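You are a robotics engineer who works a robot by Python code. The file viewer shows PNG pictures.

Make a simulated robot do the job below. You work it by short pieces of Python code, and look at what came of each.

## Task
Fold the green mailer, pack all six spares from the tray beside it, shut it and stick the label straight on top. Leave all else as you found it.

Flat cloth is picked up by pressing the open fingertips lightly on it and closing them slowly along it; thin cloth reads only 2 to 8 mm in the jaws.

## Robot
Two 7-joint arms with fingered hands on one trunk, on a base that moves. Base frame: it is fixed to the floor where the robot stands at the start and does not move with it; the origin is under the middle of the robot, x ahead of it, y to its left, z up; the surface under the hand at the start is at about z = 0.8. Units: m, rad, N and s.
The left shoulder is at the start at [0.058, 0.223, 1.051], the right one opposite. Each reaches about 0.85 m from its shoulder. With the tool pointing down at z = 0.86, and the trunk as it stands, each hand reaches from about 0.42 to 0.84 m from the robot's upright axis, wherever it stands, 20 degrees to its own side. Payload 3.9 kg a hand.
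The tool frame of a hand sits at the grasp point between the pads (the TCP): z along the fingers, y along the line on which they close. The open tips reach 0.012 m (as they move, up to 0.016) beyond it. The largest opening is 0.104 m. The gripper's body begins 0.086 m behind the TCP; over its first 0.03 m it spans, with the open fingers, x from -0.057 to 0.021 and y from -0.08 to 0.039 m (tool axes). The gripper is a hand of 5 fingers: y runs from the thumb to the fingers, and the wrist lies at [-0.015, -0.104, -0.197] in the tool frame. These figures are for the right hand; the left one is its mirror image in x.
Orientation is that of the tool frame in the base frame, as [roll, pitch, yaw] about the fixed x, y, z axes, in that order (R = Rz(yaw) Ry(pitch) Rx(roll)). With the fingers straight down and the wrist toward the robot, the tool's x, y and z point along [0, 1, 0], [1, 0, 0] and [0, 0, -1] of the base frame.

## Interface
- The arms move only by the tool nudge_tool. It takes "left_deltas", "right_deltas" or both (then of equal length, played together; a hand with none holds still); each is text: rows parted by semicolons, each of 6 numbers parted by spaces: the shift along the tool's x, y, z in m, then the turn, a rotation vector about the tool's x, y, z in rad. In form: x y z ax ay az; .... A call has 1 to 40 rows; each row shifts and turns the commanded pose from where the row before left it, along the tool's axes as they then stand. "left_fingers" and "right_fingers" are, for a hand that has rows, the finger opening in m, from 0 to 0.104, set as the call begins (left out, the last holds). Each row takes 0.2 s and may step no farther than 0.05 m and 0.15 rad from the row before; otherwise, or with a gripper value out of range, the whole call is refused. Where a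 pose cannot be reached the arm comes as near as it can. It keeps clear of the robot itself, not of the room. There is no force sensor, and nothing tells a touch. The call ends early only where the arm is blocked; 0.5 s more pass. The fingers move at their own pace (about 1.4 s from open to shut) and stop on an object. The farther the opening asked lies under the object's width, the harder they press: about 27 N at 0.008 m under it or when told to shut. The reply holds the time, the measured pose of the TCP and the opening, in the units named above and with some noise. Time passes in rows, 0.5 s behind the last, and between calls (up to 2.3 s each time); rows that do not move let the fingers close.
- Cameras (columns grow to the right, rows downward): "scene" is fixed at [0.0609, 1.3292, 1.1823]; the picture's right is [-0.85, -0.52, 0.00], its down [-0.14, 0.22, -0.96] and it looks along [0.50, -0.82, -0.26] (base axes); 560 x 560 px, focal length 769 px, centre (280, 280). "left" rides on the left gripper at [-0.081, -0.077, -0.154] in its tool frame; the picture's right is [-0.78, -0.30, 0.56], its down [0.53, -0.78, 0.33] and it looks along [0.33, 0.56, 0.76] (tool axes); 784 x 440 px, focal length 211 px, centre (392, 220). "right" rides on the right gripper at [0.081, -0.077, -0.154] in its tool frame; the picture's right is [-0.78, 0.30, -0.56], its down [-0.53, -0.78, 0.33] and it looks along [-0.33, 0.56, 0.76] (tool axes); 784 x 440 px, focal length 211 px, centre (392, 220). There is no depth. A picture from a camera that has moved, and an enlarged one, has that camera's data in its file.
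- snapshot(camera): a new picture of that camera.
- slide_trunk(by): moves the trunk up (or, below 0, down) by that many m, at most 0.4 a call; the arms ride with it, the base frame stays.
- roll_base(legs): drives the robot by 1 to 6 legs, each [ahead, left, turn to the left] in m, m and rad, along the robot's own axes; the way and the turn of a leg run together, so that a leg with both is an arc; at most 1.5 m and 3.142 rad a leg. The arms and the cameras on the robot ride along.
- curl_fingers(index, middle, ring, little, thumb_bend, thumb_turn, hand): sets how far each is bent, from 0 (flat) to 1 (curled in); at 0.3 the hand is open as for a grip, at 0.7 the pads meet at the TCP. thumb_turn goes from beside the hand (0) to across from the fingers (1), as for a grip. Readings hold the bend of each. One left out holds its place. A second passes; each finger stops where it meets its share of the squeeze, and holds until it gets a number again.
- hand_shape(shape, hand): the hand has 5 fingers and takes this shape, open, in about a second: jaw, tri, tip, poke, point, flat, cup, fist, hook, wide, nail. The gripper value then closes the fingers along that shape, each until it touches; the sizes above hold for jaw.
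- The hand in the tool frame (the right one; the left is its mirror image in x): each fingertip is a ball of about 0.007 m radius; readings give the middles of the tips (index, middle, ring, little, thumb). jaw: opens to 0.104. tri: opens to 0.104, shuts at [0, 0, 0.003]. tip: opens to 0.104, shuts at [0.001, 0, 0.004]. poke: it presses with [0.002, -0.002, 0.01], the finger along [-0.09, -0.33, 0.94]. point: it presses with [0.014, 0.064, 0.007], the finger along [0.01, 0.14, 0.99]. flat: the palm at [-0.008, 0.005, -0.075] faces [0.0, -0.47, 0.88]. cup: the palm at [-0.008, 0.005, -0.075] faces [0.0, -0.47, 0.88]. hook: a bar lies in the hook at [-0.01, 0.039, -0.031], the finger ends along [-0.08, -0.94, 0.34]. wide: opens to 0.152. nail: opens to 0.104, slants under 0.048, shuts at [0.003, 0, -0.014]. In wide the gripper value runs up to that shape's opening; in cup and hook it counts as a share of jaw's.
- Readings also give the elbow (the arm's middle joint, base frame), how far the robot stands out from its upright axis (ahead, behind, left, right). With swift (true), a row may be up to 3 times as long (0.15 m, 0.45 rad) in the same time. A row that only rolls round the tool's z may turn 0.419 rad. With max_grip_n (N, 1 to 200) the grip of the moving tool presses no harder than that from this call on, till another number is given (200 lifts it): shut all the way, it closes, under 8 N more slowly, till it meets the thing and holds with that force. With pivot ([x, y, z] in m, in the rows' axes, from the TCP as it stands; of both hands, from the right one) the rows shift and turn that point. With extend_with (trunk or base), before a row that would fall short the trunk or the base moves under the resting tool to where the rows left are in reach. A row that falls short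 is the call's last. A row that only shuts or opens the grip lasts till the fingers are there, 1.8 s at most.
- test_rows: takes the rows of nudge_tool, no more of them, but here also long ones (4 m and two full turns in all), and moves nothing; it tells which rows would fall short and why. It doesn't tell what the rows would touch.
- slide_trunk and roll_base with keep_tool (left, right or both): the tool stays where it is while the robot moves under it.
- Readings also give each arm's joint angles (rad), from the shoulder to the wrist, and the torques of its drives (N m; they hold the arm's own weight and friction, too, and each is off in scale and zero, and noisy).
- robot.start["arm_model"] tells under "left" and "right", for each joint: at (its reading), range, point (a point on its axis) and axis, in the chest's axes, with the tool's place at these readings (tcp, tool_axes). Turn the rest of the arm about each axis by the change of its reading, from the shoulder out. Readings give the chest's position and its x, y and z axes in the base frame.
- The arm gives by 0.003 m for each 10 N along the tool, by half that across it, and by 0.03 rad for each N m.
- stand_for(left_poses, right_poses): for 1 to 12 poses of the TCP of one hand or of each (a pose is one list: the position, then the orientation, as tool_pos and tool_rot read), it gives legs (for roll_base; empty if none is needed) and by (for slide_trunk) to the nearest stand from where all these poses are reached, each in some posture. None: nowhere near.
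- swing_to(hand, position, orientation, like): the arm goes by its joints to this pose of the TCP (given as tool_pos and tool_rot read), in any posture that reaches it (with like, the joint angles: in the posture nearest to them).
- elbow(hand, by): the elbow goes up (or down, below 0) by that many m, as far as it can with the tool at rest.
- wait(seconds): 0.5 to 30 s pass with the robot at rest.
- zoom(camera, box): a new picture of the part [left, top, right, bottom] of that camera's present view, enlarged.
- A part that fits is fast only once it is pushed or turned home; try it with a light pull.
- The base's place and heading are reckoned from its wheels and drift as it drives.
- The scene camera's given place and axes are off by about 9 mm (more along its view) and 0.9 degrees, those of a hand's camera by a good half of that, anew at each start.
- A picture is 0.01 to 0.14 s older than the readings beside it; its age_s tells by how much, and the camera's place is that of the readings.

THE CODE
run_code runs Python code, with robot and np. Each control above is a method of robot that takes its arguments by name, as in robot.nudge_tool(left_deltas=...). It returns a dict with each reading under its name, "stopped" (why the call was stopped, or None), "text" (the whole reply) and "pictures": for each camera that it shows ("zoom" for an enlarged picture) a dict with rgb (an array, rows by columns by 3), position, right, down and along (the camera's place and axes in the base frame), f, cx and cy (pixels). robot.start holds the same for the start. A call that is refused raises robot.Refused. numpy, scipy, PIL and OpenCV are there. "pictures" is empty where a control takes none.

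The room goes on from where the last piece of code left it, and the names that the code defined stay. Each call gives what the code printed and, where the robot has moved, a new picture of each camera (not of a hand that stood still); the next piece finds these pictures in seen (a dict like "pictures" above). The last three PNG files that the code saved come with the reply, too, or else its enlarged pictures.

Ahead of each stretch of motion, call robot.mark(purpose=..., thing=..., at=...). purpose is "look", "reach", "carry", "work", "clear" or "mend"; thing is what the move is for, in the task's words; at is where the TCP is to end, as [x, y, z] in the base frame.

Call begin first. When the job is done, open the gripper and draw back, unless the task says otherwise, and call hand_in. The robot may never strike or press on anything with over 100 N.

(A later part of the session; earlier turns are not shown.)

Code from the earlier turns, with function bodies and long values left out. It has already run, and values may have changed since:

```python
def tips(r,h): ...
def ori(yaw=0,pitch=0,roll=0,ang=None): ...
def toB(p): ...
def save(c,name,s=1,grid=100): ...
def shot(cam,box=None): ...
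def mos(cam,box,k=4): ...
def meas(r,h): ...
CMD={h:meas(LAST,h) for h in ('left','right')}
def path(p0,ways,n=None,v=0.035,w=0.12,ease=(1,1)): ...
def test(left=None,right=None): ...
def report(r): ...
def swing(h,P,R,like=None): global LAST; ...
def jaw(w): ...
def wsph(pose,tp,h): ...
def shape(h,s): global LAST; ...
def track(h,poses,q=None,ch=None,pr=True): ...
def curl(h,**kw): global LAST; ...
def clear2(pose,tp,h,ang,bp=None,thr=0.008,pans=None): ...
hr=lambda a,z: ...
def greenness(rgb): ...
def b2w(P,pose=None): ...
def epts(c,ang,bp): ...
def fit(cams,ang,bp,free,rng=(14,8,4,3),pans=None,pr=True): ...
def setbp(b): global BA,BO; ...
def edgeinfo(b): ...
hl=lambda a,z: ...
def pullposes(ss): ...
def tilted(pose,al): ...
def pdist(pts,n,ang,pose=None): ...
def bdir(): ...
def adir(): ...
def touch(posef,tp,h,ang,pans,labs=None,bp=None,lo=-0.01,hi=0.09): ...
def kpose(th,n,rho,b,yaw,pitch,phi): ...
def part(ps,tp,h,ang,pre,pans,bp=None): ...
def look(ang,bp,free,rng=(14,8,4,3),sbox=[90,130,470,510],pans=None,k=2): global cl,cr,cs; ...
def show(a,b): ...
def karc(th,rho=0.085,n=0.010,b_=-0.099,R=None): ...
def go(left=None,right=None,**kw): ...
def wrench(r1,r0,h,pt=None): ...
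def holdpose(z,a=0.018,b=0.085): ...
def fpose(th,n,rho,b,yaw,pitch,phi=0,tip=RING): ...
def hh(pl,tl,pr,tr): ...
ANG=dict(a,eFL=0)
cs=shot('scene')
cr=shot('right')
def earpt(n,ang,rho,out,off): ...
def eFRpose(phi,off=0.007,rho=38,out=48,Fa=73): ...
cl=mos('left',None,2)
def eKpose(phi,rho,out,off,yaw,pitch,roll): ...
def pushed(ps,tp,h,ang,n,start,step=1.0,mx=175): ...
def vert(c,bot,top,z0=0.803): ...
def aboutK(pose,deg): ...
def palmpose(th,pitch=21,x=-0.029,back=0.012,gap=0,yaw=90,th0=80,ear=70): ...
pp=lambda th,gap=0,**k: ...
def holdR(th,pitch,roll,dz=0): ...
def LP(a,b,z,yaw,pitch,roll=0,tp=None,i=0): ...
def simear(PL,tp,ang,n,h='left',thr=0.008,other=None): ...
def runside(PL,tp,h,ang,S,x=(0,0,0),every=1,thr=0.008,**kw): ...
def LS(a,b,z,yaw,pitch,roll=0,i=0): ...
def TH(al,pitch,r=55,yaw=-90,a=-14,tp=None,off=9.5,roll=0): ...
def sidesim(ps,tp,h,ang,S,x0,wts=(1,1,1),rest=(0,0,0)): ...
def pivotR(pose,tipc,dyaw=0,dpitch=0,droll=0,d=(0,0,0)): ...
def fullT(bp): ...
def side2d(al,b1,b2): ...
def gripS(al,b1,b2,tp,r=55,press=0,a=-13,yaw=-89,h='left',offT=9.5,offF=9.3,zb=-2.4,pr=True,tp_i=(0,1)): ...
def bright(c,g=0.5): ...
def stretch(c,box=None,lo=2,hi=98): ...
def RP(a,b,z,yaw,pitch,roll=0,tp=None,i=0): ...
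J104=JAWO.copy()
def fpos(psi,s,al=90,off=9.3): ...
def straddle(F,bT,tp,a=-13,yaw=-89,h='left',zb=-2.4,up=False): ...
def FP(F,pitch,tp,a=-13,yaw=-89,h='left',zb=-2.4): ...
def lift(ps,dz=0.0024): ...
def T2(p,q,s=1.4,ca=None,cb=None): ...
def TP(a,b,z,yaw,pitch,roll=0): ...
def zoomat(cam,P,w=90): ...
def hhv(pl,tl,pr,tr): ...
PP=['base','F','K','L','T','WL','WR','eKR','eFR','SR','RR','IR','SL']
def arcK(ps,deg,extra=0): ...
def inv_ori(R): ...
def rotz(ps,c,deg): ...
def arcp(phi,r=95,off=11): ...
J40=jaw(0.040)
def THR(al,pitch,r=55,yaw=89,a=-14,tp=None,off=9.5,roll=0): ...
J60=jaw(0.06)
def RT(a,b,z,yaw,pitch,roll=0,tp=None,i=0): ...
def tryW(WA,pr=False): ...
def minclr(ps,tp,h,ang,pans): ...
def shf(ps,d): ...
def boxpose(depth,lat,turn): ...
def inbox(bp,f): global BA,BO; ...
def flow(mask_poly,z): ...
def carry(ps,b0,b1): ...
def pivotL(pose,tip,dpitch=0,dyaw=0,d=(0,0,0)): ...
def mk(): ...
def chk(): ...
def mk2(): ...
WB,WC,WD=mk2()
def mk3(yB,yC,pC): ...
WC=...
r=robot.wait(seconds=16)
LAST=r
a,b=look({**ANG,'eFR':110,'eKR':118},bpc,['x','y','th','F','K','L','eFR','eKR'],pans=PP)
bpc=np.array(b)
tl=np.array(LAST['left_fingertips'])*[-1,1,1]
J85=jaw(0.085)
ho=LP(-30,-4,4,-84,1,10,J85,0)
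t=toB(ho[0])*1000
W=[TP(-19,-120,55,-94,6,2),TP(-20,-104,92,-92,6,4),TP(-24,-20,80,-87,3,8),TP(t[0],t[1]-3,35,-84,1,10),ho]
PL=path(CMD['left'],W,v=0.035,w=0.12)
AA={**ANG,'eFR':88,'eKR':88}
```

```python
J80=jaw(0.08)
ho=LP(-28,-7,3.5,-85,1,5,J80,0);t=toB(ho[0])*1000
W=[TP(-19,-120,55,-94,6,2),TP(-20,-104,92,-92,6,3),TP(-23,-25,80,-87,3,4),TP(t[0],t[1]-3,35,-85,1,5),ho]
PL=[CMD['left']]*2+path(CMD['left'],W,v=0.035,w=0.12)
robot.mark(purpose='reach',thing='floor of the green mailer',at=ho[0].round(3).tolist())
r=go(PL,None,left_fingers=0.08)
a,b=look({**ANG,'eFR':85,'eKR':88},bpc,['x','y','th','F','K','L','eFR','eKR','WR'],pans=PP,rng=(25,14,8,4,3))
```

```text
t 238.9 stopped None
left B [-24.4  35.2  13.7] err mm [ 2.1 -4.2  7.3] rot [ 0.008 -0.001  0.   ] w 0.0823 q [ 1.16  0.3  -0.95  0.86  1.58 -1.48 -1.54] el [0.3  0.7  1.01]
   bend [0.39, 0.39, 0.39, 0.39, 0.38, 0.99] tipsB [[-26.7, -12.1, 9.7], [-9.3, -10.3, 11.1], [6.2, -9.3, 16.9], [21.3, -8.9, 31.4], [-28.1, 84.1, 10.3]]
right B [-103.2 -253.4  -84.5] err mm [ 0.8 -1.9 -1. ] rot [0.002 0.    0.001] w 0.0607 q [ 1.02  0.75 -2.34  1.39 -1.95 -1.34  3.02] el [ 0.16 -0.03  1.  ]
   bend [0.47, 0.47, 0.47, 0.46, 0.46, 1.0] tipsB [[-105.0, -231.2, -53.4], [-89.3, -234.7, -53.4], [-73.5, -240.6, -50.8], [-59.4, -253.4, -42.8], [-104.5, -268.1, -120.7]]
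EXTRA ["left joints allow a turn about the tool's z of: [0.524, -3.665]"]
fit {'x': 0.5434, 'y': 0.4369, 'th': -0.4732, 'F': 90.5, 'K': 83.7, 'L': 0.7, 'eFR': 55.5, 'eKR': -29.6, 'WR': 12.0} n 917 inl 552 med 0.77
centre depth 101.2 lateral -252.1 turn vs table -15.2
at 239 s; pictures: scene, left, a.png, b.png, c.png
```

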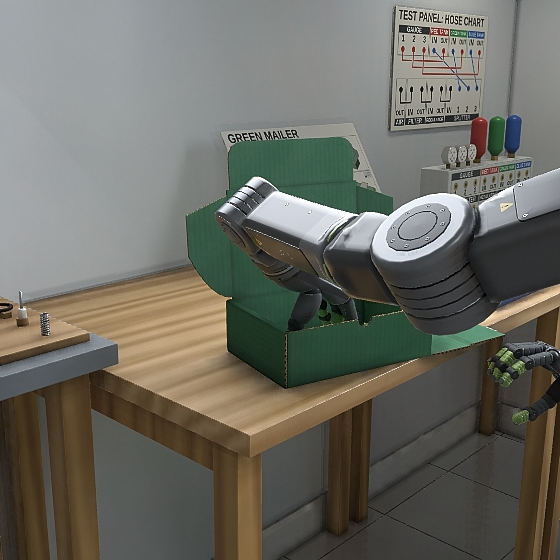

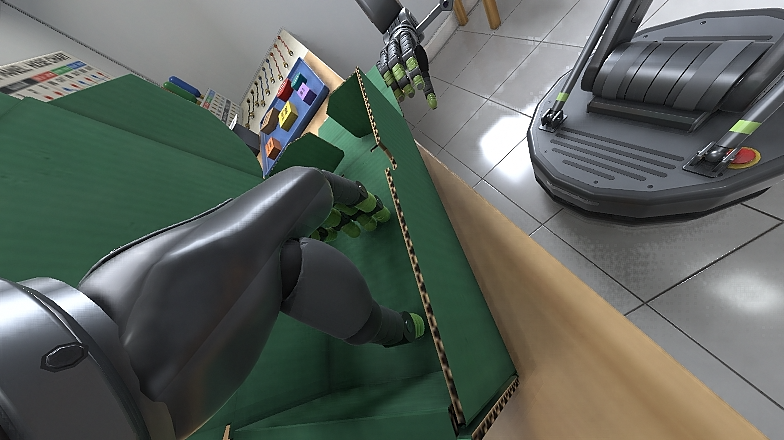

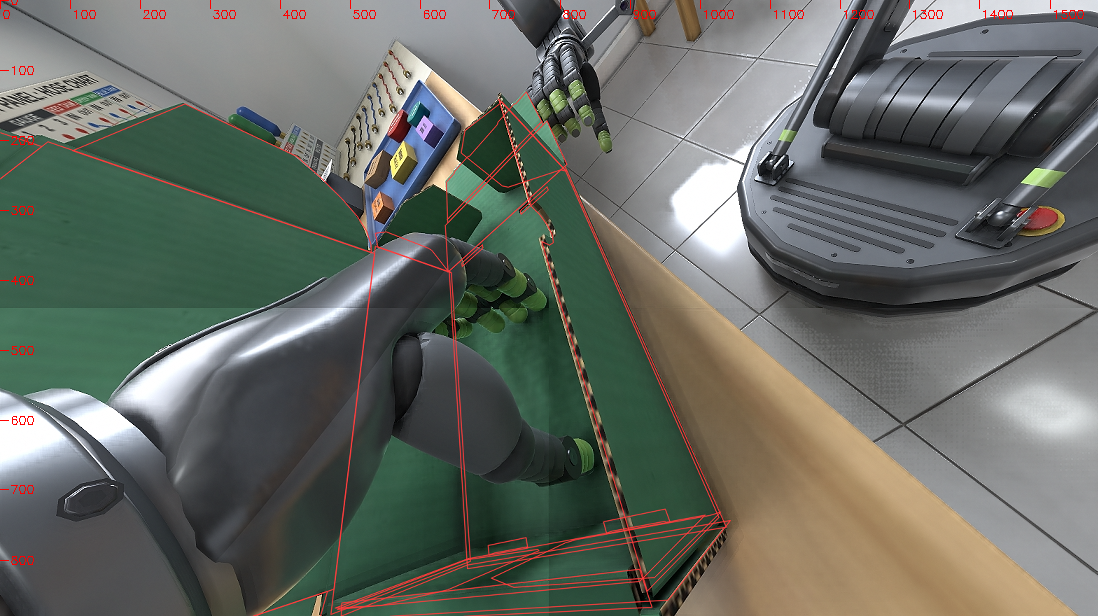

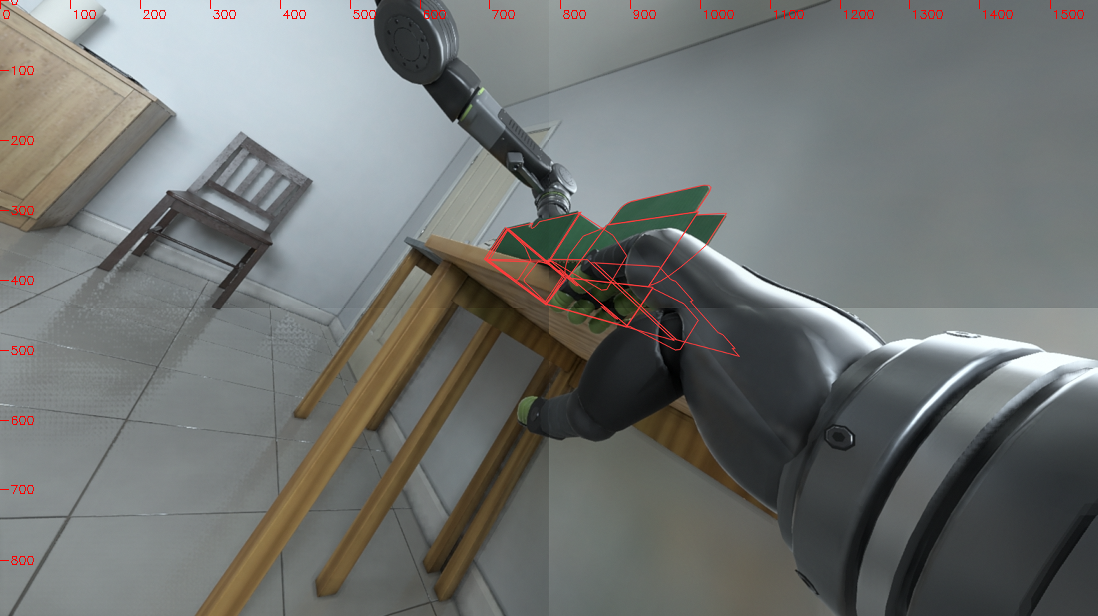

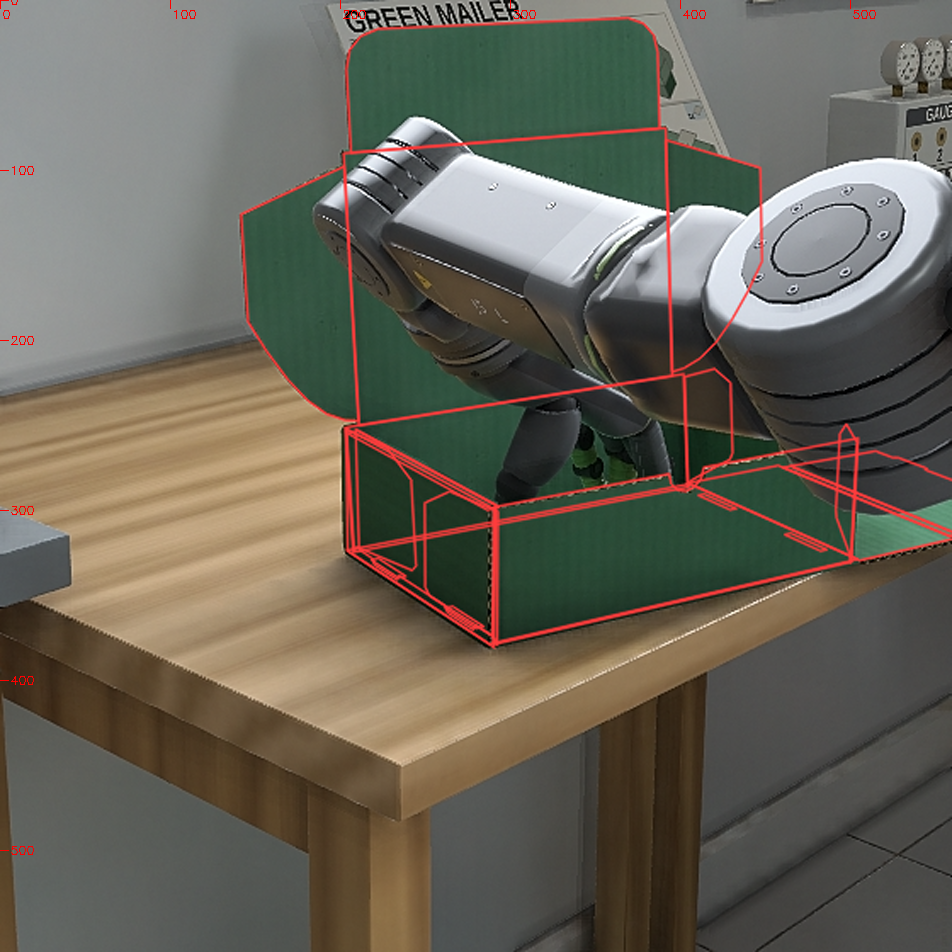

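```python
a,b=fit([cl,cr,cs],{**a,'eKR':76},b,['eKR'],pans=PP)
bpc=np.array(b);setbp(bpc);ANG.update(a);ANG['WR']=12
hk=LP(-14,-56,3.5,-94,20,0,J104,4);t=toB(hk[0])*1000;print(t,(toB(hk[0]+(J104*[-1,1,1])@hk[1].T)*1000).round(0))
W=[TP(-24,20,55,-86,3,4),TP(-21,-70,88,-90,14,2),TP(t[0],t[1]-8,70,-94,20,0),hk]
PL=path(CMD['left'],W,v=0.035,w=0.12);print(len(PL))
for i,ps in enumerate(PL): print((toB(ps[0])*1000).round(0),clear2(lift(ps,0.003),J104,'left',ANG,thr=0.008))
HK=J104.copy();HK[:4]=[[0.006,0.002,0.001],[-0.011,0.002,0.001],[-0.027,0.003,-0.003],[-0.042,0.006,-0.015]]
print((toB(hk[0]+(HK*[-1,1,1])@hk[1].T)*1000).round(0))
WB=[RT(-60,-236,-46,78,63,0,J60,2),RT(-60,-230,0,76,62,0,J60,2),RT(-70,-205,45,69,60),RT(-50,-186,72,66,56),RT(-38,-172,84,65,53)]
A2={**ANG,'eFR':98,'eKR':98}
x=runside(path(CMD['right'],WB,v=0.003,w=0.03),J60,'right',A2,'R',x=(0,0,0),every=4,thr=0.012)
print(clear2(lift(hk,0.006),HK,'left',{**A2,'SR':x[0],'RR':x[1],'IR':x[2]},thr=0.03),hh(hk,HK,WB[-1],J60))
_=test(PL,None)
```

```text
fit {'eKR': 73.0} n 923 inl 554 med 0.77
[ -17.3501 -111.077    25.2853] [[ -27. -166.   42.]
 [ -10. -168.   41.]
 [   7. -169.   45.]
 [  22. -161.   63.]
 [ -14.  -56.    3.]]
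9
[-25.  35.  23.] []
[-24.  24.  50.] []
[-23.   3.  68.] []
[-22. -30.  81.] []
[-21. -65.  88.] []
[ -19. -103.   82.] []
[ -17. -119.   64.] []
[ -17. -116.   40.] []
[ -17. -111.   25.] ['base:thumb3+ -4.2', 'eFR:index2- -2.7', 'table:thumb3 -1.5']
[[ -23. -113.   25.]
 [  -7. -114.   25.]
 [   9. -115.   29.]
 [  25. -115.   41.]
 [ -14.  -56.    3.]]
[-105. -232.  -53.] [-105. -267. -118.] [0. 0. 0.] {} []
[ -93. -227.  -49.] [ -95. -262. -115.] [0. 0. 0.] {} ['table:little3 5.0']
[ -92. -226.  -43.] [ -94. -261. -108.] [1. 0. 0.] {'ring1': 'IR a-66 r144 n-11 c0.0'} ['table:little3 3.8']
[ -92. -224.  -31.] [ -94. -259.  -96.] [4. 2. 2.] {'ring1': 'IR a-67 r142 n-11 c0.0'} ['table:little3 3.8']
[ -92. -222.  -17.] [ -95. -258.  -81.] [8. 4. 4.] {'ring1': 'IR a-67 r140 n-11 c0.0'} ['table:little3 3.9']
[ -92. -220.   -4.] [ -95. -256.  -68.] [12.  6.  5.] {'ring1': 'IR a-67 r141 n-11 c0.0'} ['table:little3 5.2']
[ -90. -218.    8.] [ -94. -254.  -57.] [15.  7.  7.] {'ring1': 'IR a-66 r142 n-11 c0.0'} ['table:ring3 10.3']
[ -85. -215.   19.] [ -91. -252.  -46.] [19.  9.  8.] {'middle1': 'IR a-77 r137 n-9 c0.0'} []
[ -80. -211.   29.] [ -86. -248.  -35.] [22. 11. 10.] {'middle1': 'IR a-72 r138 n-11 c0.0'} []
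[ -73. -207.   39.] [ -81. -245.  -24.] [26. 12. 11.] {'middle2': 'IR a-59 r112 n-10 c-0.0', 'middle1': 'IR a-67 r140 n-11 c-0.0'} []
[ -68. -203.   49.] [ -76. -241.  -14.] [32. 12. 10.] {'index2': 'IR a-71 r109 n-10 c-0.0', 'middle2': 'IR a-53 r113 n-10 c0.0'} []
[ -61. -197.   58.] [ -71. -236.   -4.] [36. 14. 11.] {'index2': 'IR a-65 r110 n-10 c-0.0'} []
[ -55. -191.   66.] [ -66. -231.    5.] [42. 13. 10.] {'index3': 'IR a-55 r95 n-10 c-0.0', 'index2': 'IR a-58 r111 n-10 c-0.0'} []
[ -48. -184.   74.] [ -61. -225.   14.] [48. 13. 10.] {'index3': 'IR a-48 r96 n-10 c0.0'} []
[ -42. -176.   81.] [ -55. -219.   22.] [53. 15. 11.] {'index3': 'IR a-42 r96 n-10 c-0.0'} []
[ -38. -172.   84.] [ -52. -216.   26.] [56. 16. 12.] {'index3': 'IR a-38 r97 n-10 c0.0'} []
['base:thumb3+ -1.2', 'L:wrist+ 25.9', 'eKR:little3- -2.4', 'eFR:index3- -4.6', 'SR:middle2+ 10.0', 'RR:ring1+ 18.9', 'IR:ring1+ 18.4', 'table:thumb3 1.5'] middle1-middle3 34
every row is in reach
left fingertips at the last pose, as now bent (base frame): [[0.449, 0.308, 0.84], [0.464, 0.299, 0.84], [0.478, 0.292, 0.843], [0.494, 0.287, 0.857], [0.501, 0.382, 0.808]]
at 239 s; pictures: scene
```

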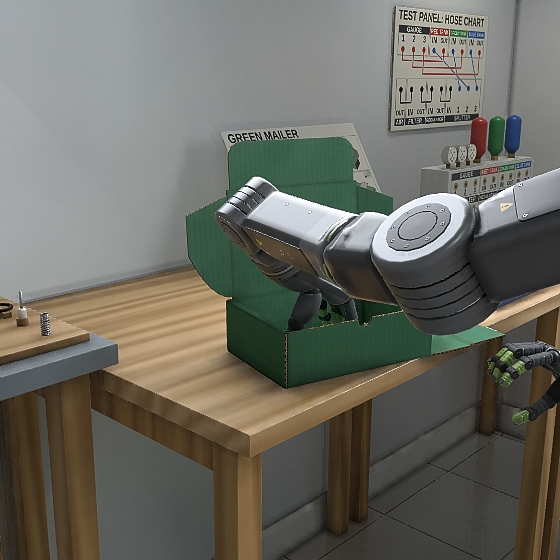

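```python
robot.mark(purpose='mend',thing='right ears of the green mailer',at=hk[0].round(3).tolist())
r=go(PL,None,left_fingers=0.104)
r=curl('left',index=0.74,middle=0.73,ring=0.74,little=0.75)
r=robot.wait(seconds=0.5);LAST=r;report(r)
a,b=look({**ANG,'eFR':98,'eKR':98},bpc,['x','y','th','F','K','L','eFR','eKR'],pans=PP,rng=(20,10,6,3))
c11=shot('left',[290,150,470,320]);save(bright(c11,0.6),'b.png',1.1)
```

```text
t 241.2 stopped None
left B [ -12.6 -114.7   32. ] err mm [ 4.8 -3.6  6.7] rot [ 0.006 -0.002 -0.002] w 0.0989 q [ 1.17  0.   -0.87  0.57  1.74 -1.58 -1.65] el [0.31 0.61 1.01]
   bend [0.3, 0.3, 0.3, 0.33, 0.34, 0.97] tipsB [[-22.0, -170.5, 49.0], [-5.3, -171.8, 48.3], [10.7, -174.1, 51.6], [26.0, -162.0, 66.9], [-8.4, -59.9, 11.2]]
right B [-102.5 -255.   -84.1] err mm [ 1.  -1.7 -0.6] rot [0.002 0.    0.001] w 0.0607 q [ 1.02  0.75 -2.34  1.4  -1.95 -1.33  3.01] el [ 0.16 -0.03  0.99]
   bend [0.47, 0.47, 0.47, 0.46, 0.46, 1.0] tipsB [[-104.3, -232.8, -53.0], [-88.6, -236.3, -53.0], [-72.8, -242.1, -50.4], [-58.7, -255.0, -42.4], [-103.8, -269.7, -120.3]]
EXTRA ["left joints allow a turn about the tool's z of: [0.175, -3.84]"]
left None [[-0.0071, 0.0103, 0.0031], [0.0104, 0.0131, 0.0031], [0.0274, 0.0081, -0.0035], [0.0427, 0.0066, -0.0118], [-0.0013, -0.0589, 0.0024]] [0.68, 0.66, 0.71, 0.7, 0.34, 0.97] 0.0536
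t 243.1 stopped None
left B [ -11.3 -113.7   31.6] err mm [ 6.1 -2.6  6.3] rot [ 0.011  0.    -0.003] w 0.0359 q [ 1.17  0.   -0.87  0.57  1.74 -1.58 -1.64] el [0.31 0.61 1.02]
   bend [0.76, 0.73, 0.74, 0.72, 0.34, 0.98] tipsB [[-16.0, -103.2, 34.2], [-0.6, -114.9, 32.9], [15.5, -111.8, 37.7], [28.6, -117.6, 46.9], [-8.9, -59.0, 9.8]]
right B [-102.6 -254.2  -84. ] err mm [ 0.9 -0.8 -0.5] rot [0.002 0.003 0.001] w 0.0607 q [ 1.02  0.75 -2.34  1.4  -1.95 -1.33  3.01] el [ 0.16 -0.03  0.99]
   bend [0.47, 0.47, 0.47, 0.46, 0.46, 1.0] tipsB [[-104.4, -231.9, -52.9], [-88.7, -235.4, -52.9], [-72.9, -241.2, -50.3], [-58.8, -254.0, -42.3], [-103.9, -268.9, -120.2]]
fit {'x': 0.5431, 'y': 0.4355, 'th': -0.4748, 'F': 91.8, 'K': 81.1, 'L': 3.4, 'eFR': 90.1, 'eKR': 99.4} n 781 inl 418 med 0.9
centre depth 101.2 lateral -253.5 turn vs table -15.3
at 243 s; pictures: scene, left, a.png, c.png, b.png
```

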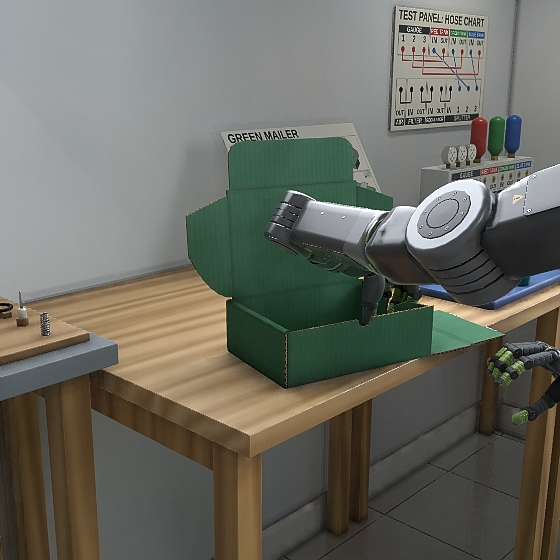

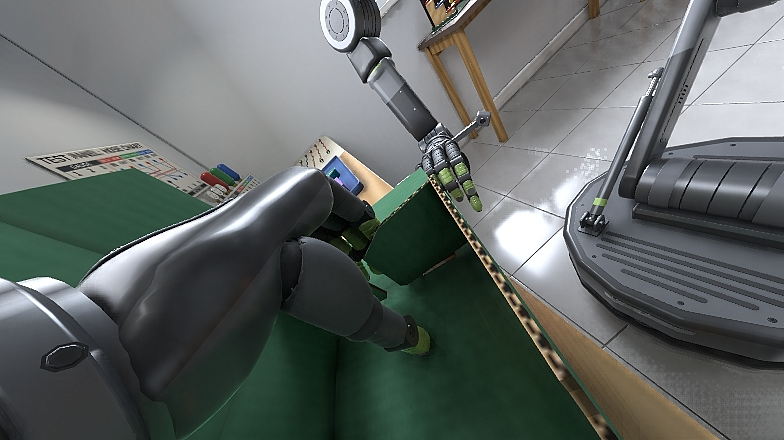

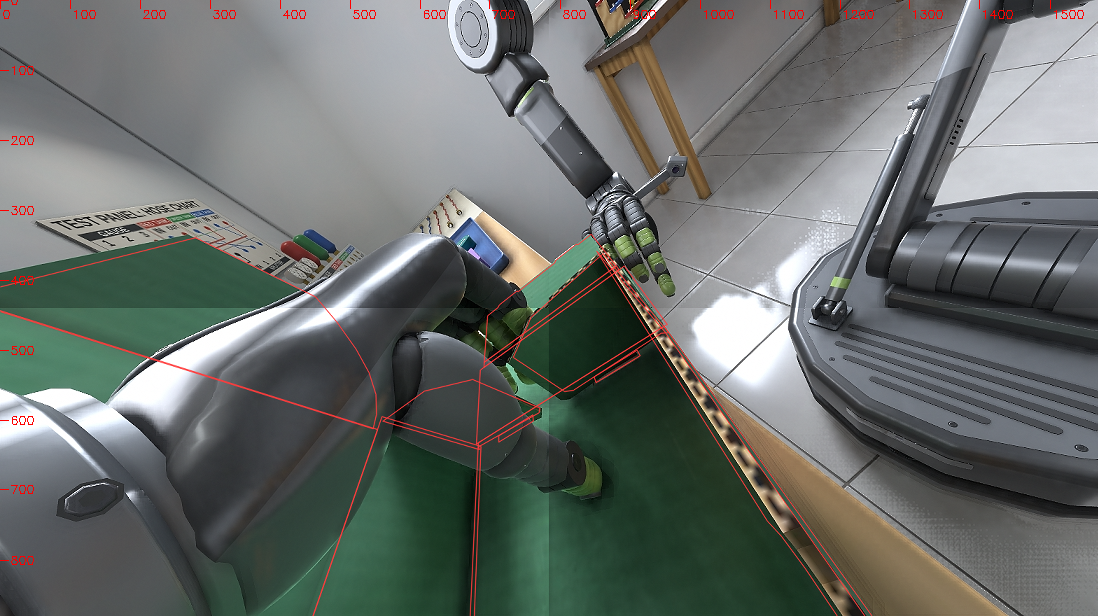

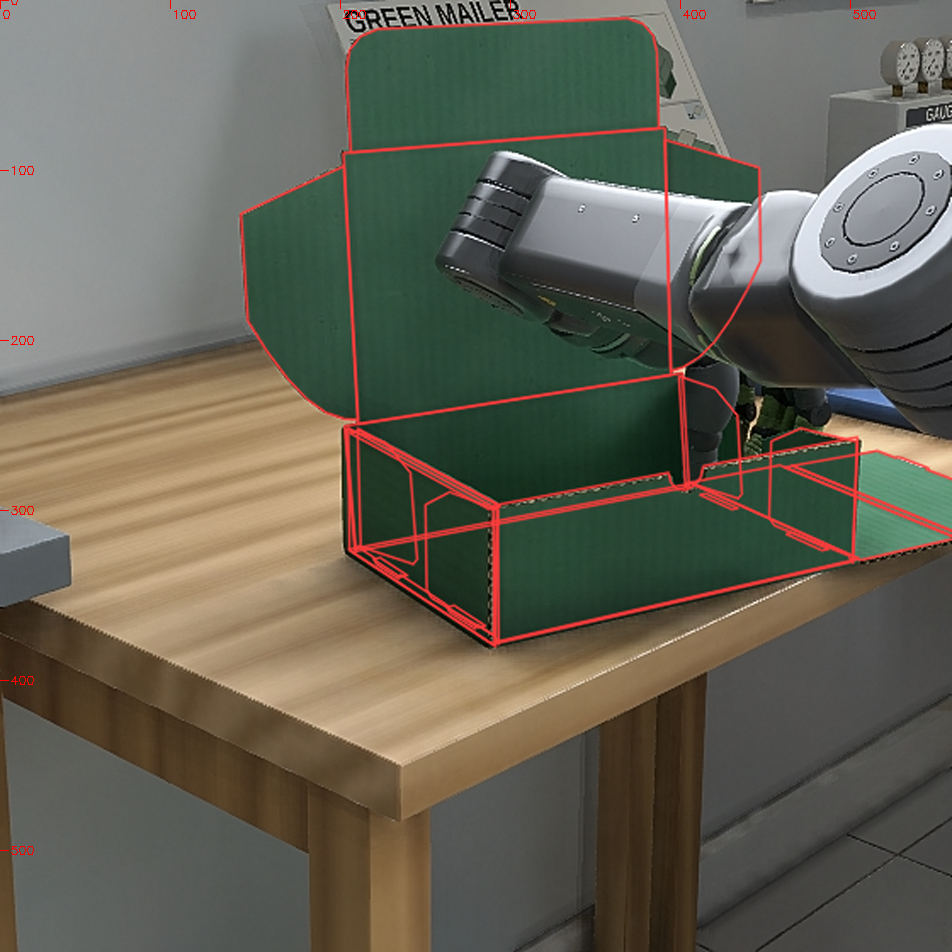

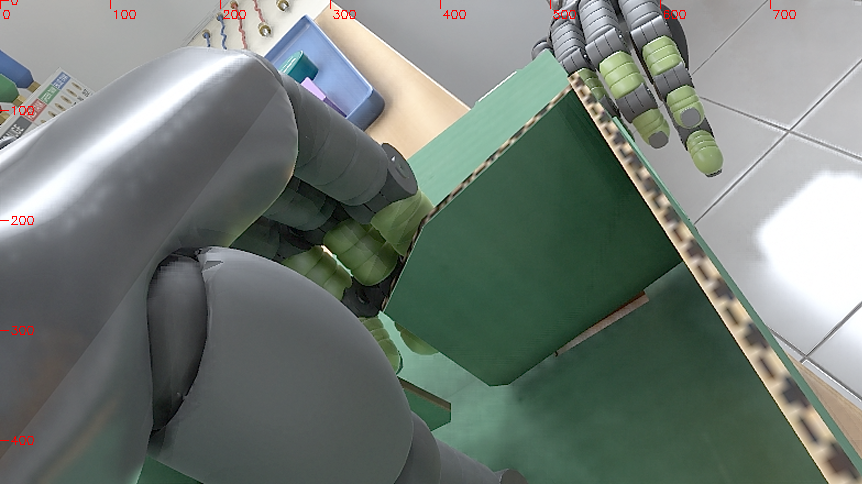

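```python
bpc=np.array([0.5432,0.436,-0.474]);setbp(bpc);ANG.update(F=90.5,K=84,L=0,eFR=92,eKR=99)
tl=np.array(LAST['left_fingertips'])*[-1,1,1]
WB=[RT(-61,-245,-42,76,63,0,J60,2),RT(-61,-238,0,75,62,0,J60,2),RT(-70,-207,45,69,60),RT(-50,-186,72,66,56),RT(-38,-172,84,65,53)]
x=runside(path(CMD['right'],WB,v=0.003,w=0.03),J60,'right',ANG,'R',x=(0,0,0),every=8,thr=0.012)
print(clear2(meas(LAST,'left'),tl,'left',{**ANG,'SR':x[0],'RR':x[1],'IR':x[2]},thr=0.03))
PR=path(CMD['right'],WB,n=14)
rt=test(None,PR)
if 'every' in rt['text']:
    robot.mark(purpose='work',thing='right side wall of the green mailer',at=WB[-1][0].round(3).tolist())
    r=go(None,PR)
    a,b=look({**ANG,'SR':54,'RR':22,'IR':4},bpc,['x','y','th','SR','RR','IR'],rng=(20,10,6,3))
```

```text
[-105. -233.  -52.] [-105. -268. -117.] [0. 0. 0.] {} []
[ -92. -233.  -36.] [ -95. -269. -101.] [2. 1. 1.] {'ring1': 'IR a-68 r152 n-9 c0.0'} ['table:little3 7.8']
[ -93. -229.  -11.] [ -97. -265.  -76.] [9. 4. 4.] {'ring1': 'IR a-69 r149 n-11 c0.0'} ['table:little3 7.6']
[ -90. -223.   11.] [ -94. -260.  -54.] [14.  8.  7.] {'ring1': 'IR a-67 r149 n-11 c-0.0'} []
[ -79. -214.   31.] [ -86. -251.  -33.] [22. 11. 10.] {'middle1': 'IR a-71 r142 n-11 c0.0'} []
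[ -67. -204.   50.] [ -76. -242.  -13.] [32. 12. 10.] {'index2': 'IR a-70 r111 n-10 c-0.0', 'middle2': 'IR a-53 r114 n-10 c0.0'} []
[ -55. -191.   67.] [ -66. -231.    5.] [42. 13. 10.] {'index3': 'IR a-55 r96 n-10 c-0.0', 'index2': 'IR a-58 r111 n-10 c-0.0'} []
[ -42. -176.   81.] [ -55. -219.   22.] [53. 15. 11.] {'index3': 'IR a-42 r96 n-10 c-0.0'} []
[ -38. -172.   84.] [ -52. -216.   26.] [56. 16. 12.] {'index3': 'IR a-38 r97 n-10 c0.0'} []
['base:thumb3+ -0.9', 'L:wrist+ 21.0', 'eKR:ring3- -3.8', 'eFR:index2- -8.6', 'SR:middle2+ 9.0', 'RR:middle1+ 15.9', 'IR:middle1+ 15.4', 'table:thumb3 1.8']
every row is in reach
right fingertips at the last pose, as now bent (base frame): [[0.431, 0.3, 0.884], [0.441, 0.287, 0.884], [0.449, 0.272, 0.888], [0.452, 0.255, 0.896], [0.399, 0.266, 0.825]]
t 247.6 stopped None
left B [ -11.2 -112.6   31.4] err mm [ 6.3 -2.4  6.1] rot [ 0.011  0.    -0.003] w 0.0472 q [ 1.18  0.01 -0.91  0.58  1.78 -1.57 -1.65] el [0.31 0.61 1.02]
   bend [0.73, 0.73, 0.74, 0.75, 0.33, 0.98] tipsB [[-18.6, -113.0, 33.2], [-0.6, -113.8, 32.7], [14.7, -111.7, 37.3], [25.9, -109.1, 47.7], [-6.4, -56.7, 10.5]]
right B [ -44.1 -198.9   56.8] err mm [-1.1 -2.1 -0.2] rot [-0.003  0.001  0.003] w 0.0612 q [ 1.31  0.99 -2.11  1.99 -1.37 -0.79  2.53] el [ 0.15 -0.08  1.08]
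   bend [0.47, 0.47, 0.47, 0.46, 0.46, 1.0] tipsB [[-37.7, -173.4, 83.9], [-23.6, -180.0, 84.0], [-9.6, -189.4, 87.0], [1.2, -204.1, 96.6], [-51.7, -218.0, 23.6]]
EXTRA ["right joints allow a turn about the tool's z of: [2.967, -1.745]"]
fit {'x': 0.5456, 'y': 0.4398, 'th': -0.4403, 'SR': 59.1, 'RR': 60.4, 'IR': -46.2} n 1142 inl 590 med 0.93
centre depth 102.8 lateral -248.8 turn vs table -13.4
at 249 s; pictures: scene, right, a.png, b.png, c.png
```

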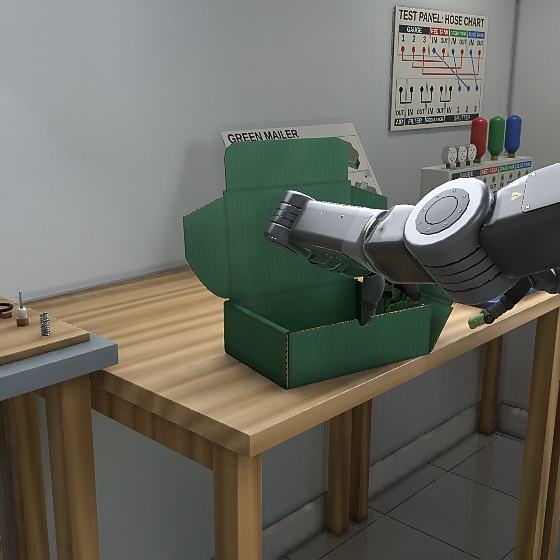

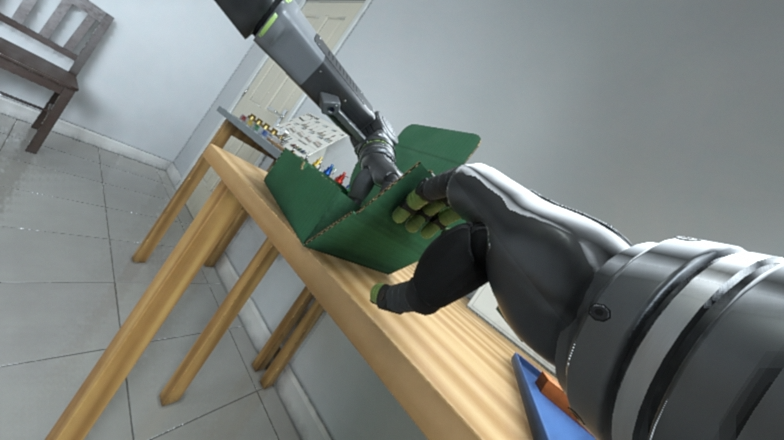

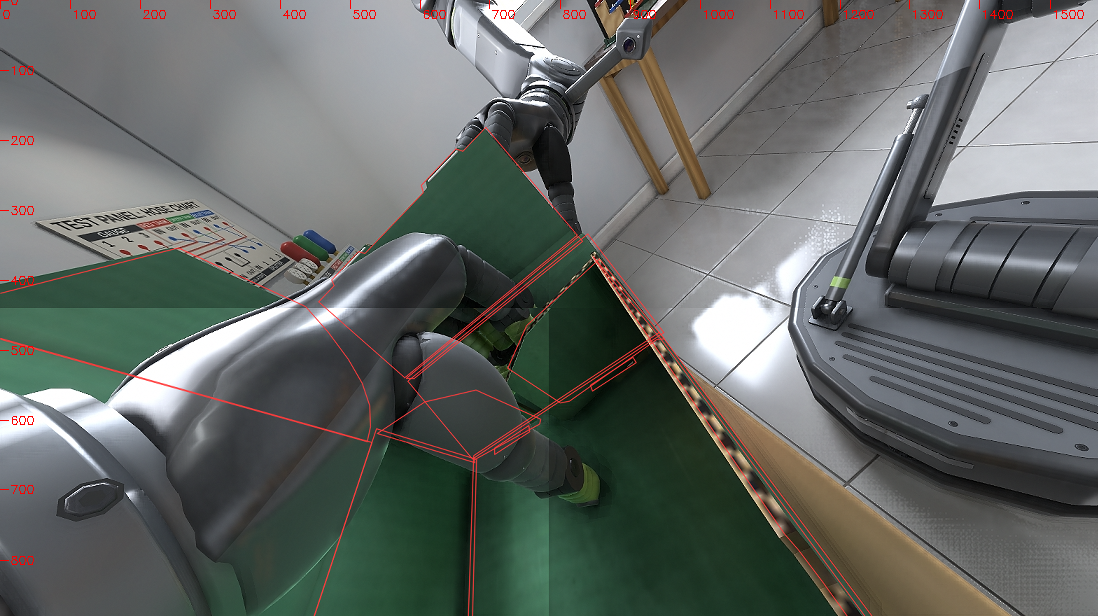

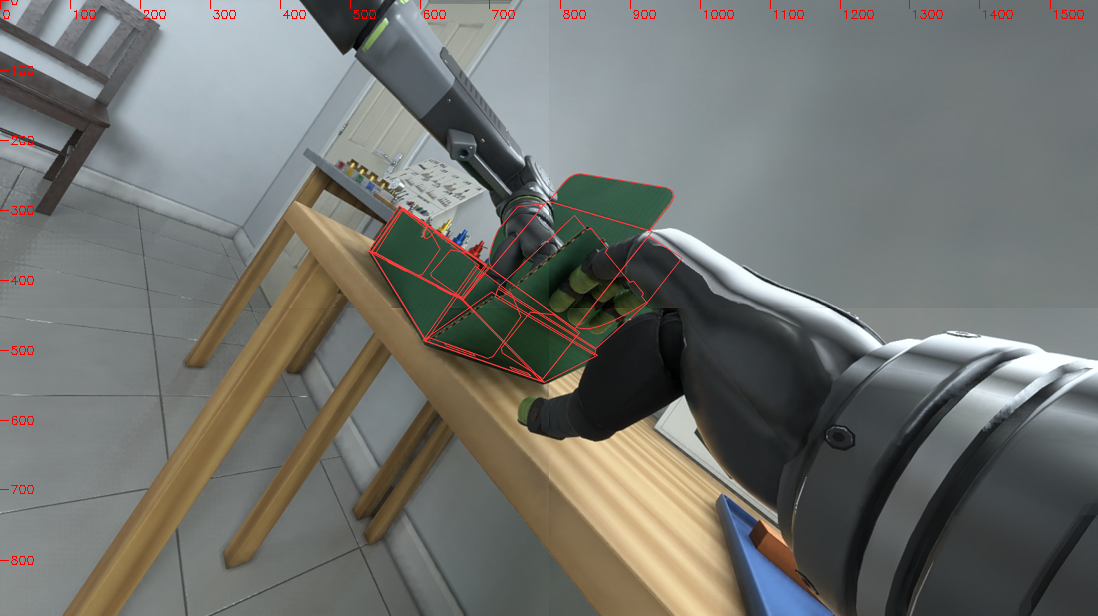

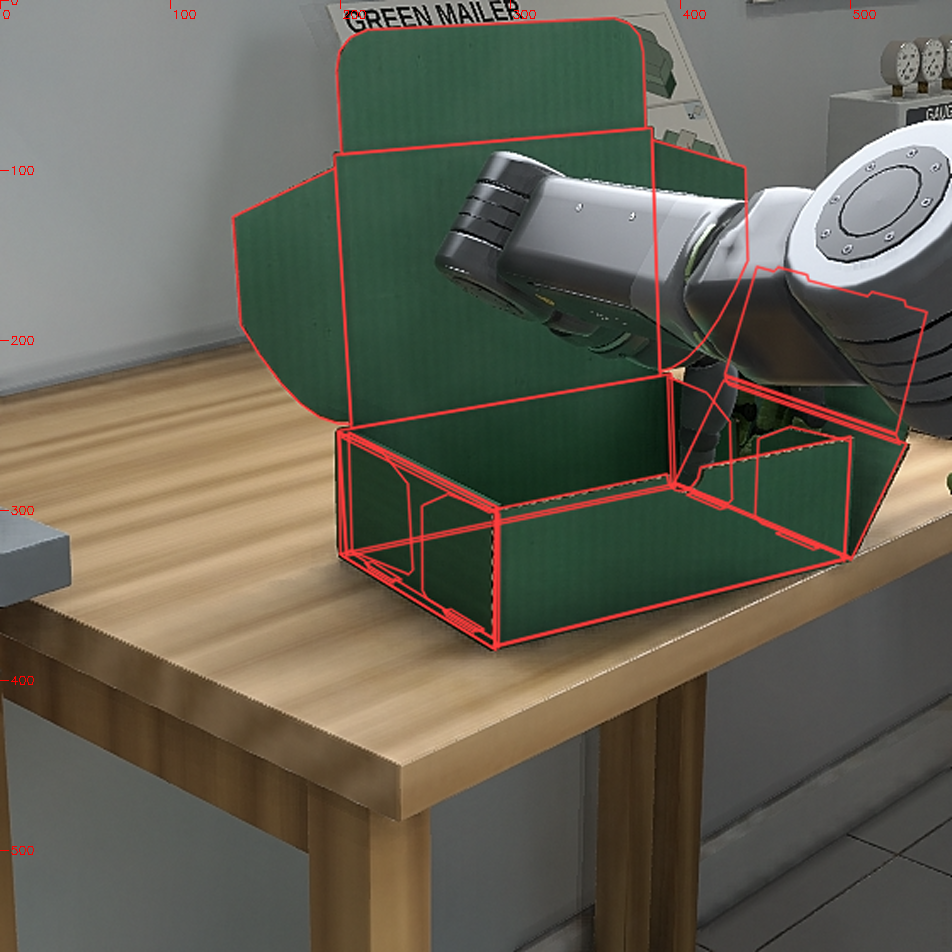

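```python
import inspect
print(a,b)
bpc=np.array(b);setbp(bpc)
print(ANG)
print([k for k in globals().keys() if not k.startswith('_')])
print(CMD)
```

```text
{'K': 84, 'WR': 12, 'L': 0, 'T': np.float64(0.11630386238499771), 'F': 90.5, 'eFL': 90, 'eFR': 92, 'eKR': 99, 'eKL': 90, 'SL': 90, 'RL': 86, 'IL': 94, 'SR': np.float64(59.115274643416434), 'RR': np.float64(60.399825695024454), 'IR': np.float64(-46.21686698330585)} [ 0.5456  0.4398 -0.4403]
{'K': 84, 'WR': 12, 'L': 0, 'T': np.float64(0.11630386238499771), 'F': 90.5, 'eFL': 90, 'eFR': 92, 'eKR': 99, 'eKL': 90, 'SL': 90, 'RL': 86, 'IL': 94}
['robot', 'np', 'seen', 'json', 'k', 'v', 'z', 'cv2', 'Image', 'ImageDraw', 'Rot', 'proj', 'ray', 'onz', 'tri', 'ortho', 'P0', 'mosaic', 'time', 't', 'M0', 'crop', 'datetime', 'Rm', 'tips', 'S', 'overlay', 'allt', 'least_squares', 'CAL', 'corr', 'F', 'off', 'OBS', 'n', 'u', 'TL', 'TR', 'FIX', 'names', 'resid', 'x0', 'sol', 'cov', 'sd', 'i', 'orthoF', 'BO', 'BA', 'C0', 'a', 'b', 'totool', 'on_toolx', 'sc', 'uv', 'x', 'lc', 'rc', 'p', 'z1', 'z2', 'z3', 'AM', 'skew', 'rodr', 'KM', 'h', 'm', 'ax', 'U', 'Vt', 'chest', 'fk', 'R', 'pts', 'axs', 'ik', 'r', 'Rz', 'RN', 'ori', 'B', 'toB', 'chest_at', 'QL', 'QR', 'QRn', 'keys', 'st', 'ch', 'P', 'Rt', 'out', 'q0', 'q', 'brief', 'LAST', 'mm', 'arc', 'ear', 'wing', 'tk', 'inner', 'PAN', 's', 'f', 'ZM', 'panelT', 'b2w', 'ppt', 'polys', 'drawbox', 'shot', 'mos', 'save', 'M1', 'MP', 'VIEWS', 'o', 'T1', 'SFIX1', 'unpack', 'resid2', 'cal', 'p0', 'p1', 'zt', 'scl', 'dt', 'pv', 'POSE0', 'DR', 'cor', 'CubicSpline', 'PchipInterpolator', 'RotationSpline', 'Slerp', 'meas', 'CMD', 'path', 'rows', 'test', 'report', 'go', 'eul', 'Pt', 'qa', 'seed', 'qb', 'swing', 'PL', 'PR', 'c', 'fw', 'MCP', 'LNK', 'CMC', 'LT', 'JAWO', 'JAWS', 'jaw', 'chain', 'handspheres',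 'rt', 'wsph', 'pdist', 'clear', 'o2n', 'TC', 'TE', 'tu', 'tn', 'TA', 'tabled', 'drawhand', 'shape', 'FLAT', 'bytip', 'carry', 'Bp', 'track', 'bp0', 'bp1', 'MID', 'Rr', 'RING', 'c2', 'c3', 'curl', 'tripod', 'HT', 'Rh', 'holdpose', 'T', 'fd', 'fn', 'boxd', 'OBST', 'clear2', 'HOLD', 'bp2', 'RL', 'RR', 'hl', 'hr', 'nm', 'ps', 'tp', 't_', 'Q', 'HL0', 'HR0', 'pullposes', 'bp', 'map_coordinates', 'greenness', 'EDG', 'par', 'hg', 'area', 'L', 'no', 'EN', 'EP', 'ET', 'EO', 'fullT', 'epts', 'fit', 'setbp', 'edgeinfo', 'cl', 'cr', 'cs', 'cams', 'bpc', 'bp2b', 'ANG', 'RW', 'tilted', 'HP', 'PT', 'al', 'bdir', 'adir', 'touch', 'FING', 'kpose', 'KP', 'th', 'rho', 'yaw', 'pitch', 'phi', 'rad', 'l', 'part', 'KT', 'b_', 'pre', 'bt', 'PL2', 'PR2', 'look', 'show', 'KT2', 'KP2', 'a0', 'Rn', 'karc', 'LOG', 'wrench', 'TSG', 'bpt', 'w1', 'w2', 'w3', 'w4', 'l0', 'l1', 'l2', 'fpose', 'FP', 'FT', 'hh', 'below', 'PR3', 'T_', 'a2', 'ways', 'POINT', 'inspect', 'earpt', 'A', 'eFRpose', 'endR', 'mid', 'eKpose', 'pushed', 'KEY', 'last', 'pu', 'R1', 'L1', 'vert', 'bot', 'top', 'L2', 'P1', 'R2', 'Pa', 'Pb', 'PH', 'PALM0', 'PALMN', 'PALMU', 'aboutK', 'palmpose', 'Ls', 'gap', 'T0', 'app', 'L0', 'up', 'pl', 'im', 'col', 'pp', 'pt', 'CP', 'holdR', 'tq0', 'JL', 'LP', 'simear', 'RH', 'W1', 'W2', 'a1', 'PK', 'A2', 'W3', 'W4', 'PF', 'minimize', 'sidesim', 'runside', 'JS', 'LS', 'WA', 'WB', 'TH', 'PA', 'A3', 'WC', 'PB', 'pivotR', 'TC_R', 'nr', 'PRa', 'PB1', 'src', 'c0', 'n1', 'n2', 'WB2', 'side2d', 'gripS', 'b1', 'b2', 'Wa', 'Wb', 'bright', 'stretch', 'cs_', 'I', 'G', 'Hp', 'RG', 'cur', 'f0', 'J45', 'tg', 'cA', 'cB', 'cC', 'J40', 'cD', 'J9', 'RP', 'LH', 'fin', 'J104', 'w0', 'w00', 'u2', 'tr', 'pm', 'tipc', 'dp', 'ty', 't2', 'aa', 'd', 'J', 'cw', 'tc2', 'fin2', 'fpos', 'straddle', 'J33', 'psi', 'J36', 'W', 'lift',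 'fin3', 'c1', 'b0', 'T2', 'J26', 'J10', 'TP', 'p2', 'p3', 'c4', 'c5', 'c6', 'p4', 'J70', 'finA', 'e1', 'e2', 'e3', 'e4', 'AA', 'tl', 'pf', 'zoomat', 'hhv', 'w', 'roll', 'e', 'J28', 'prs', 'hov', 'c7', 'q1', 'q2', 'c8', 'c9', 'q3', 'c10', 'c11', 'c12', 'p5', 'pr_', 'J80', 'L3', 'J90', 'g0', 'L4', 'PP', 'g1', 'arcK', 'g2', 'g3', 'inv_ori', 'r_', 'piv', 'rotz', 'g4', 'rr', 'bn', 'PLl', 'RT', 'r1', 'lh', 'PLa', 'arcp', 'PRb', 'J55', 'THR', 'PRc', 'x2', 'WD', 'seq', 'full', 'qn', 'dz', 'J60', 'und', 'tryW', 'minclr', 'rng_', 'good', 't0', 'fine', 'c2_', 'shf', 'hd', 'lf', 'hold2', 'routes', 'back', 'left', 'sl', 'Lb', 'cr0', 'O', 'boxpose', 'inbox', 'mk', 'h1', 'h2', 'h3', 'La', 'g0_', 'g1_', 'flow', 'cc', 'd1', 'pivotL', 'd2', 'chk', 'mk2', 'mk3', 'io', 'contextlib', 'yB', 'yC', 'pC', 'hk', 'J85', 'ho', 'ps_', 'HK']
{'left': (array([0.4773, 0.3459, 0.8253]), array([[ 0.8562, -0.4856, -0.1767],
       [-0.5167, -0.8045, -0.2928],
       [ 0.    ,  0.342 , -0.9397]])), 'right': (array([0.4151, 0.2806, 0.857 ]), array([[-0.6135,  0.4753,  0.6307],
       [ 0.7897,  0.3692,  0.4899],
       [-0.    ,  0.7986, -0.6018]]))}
at 249 s; pictures: none, as the robot has not moved
```

```python
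ANG.update(SR=59,RR=14,IR=0)
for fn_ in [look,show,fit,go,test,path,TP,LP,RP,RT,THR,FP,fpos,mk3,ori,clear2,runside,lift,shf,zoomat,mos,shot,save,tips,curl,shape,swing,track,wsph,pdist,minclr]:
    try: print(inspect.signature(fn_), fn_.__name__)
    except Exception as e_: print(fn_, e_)
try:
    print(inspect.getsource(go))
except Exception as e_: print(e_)
look(ANG,bpc,[],{},None) if False else None
```

```text
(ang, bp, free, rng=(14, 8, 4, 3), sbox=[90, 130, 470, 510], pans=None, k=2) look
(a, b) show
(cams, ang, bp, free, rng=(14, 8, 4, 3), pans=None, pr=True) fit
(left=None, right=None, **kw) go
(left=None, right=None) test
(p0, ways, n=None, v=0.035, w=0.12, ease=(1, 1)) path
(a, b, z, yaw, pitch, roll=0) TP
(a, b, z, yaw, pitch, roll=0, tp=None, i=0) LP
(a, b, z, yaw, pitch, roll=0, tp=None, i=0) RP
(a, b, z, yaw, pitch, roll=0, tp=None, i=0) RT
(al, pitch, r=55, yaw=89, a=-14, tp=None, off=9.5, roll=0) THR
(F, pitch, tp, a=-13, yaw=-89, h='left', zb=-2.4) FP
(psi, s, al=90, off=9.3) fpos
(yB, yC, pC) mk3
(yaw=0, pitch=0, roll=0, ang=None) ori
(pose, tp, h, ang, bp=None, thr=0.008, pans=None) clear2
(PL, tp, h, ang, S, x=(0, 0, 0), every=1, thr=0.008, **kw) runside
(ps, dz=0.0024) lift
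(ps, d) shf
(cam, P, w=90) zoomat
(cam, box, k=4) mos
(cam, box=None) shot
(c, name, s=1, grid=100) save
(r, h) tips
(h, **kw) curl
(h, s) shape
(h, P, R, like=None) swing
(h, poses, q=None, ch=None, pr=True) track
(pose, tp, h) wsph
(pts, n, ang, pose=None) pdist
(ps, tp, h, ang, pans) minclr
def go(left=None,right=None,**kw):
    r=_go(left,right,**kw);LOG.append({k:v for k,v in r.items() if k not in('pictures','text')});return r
at 249 s; pictures: none, as the robot has not moved
```

```python
a,b=look(ANG,bpc,['SR','F','K'],pans=['base','F','K','L','T','WL','WR','SR','SL'])
print(a,b)
print(toB(tips(LAST,'left'))*1000 if True else None)
print(toB(tips(LAST,'right'))*1000)
```

```text
fit {'SR': 58.8, 'F': 89.4, 'K': 84.0} n 860 inl 479 med 0.71
centre depth 102.8 lateral -248.8 turn vs table -13.4
{'K': np.float64(84.0153292047625), 'WR': 12, 'L': 0, 'T': np.float64(0.11630386238499771), 'F': np.float64(89.39006394950837), 'eFL': 90, 'eFR': 92, 'eKR': 99, 'eKL': 90, 'SL': 90, 'RL': 86, 'IL': 94, 'SR': np.float64(58.8337335429834), 'RR': 14, 'IR': 0} [ 0.5456  0.4398 -0.4403]
[[ -22.8626 -116.7754   33.192 ]
 [  -4.9153 -118.1959   32.7253]
 [  10.4237 -116.6048   37.3417]
 [  21.7105 -114.3897   47.7148]
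 [  -8.8539  -60.8801   10.5211]]
[[ -44.0437 -176.4618   83.8628]
 [ -30.1529 -183.5624   83.956 ]
 [ -16.526  -193.4027   86.9655]
 [  -6.2136 -208.4698   96.5948]
 [ -59.5602 -220.6117   23.6301]]
at 249 s; pictures: a.png, b.png, c.png
```

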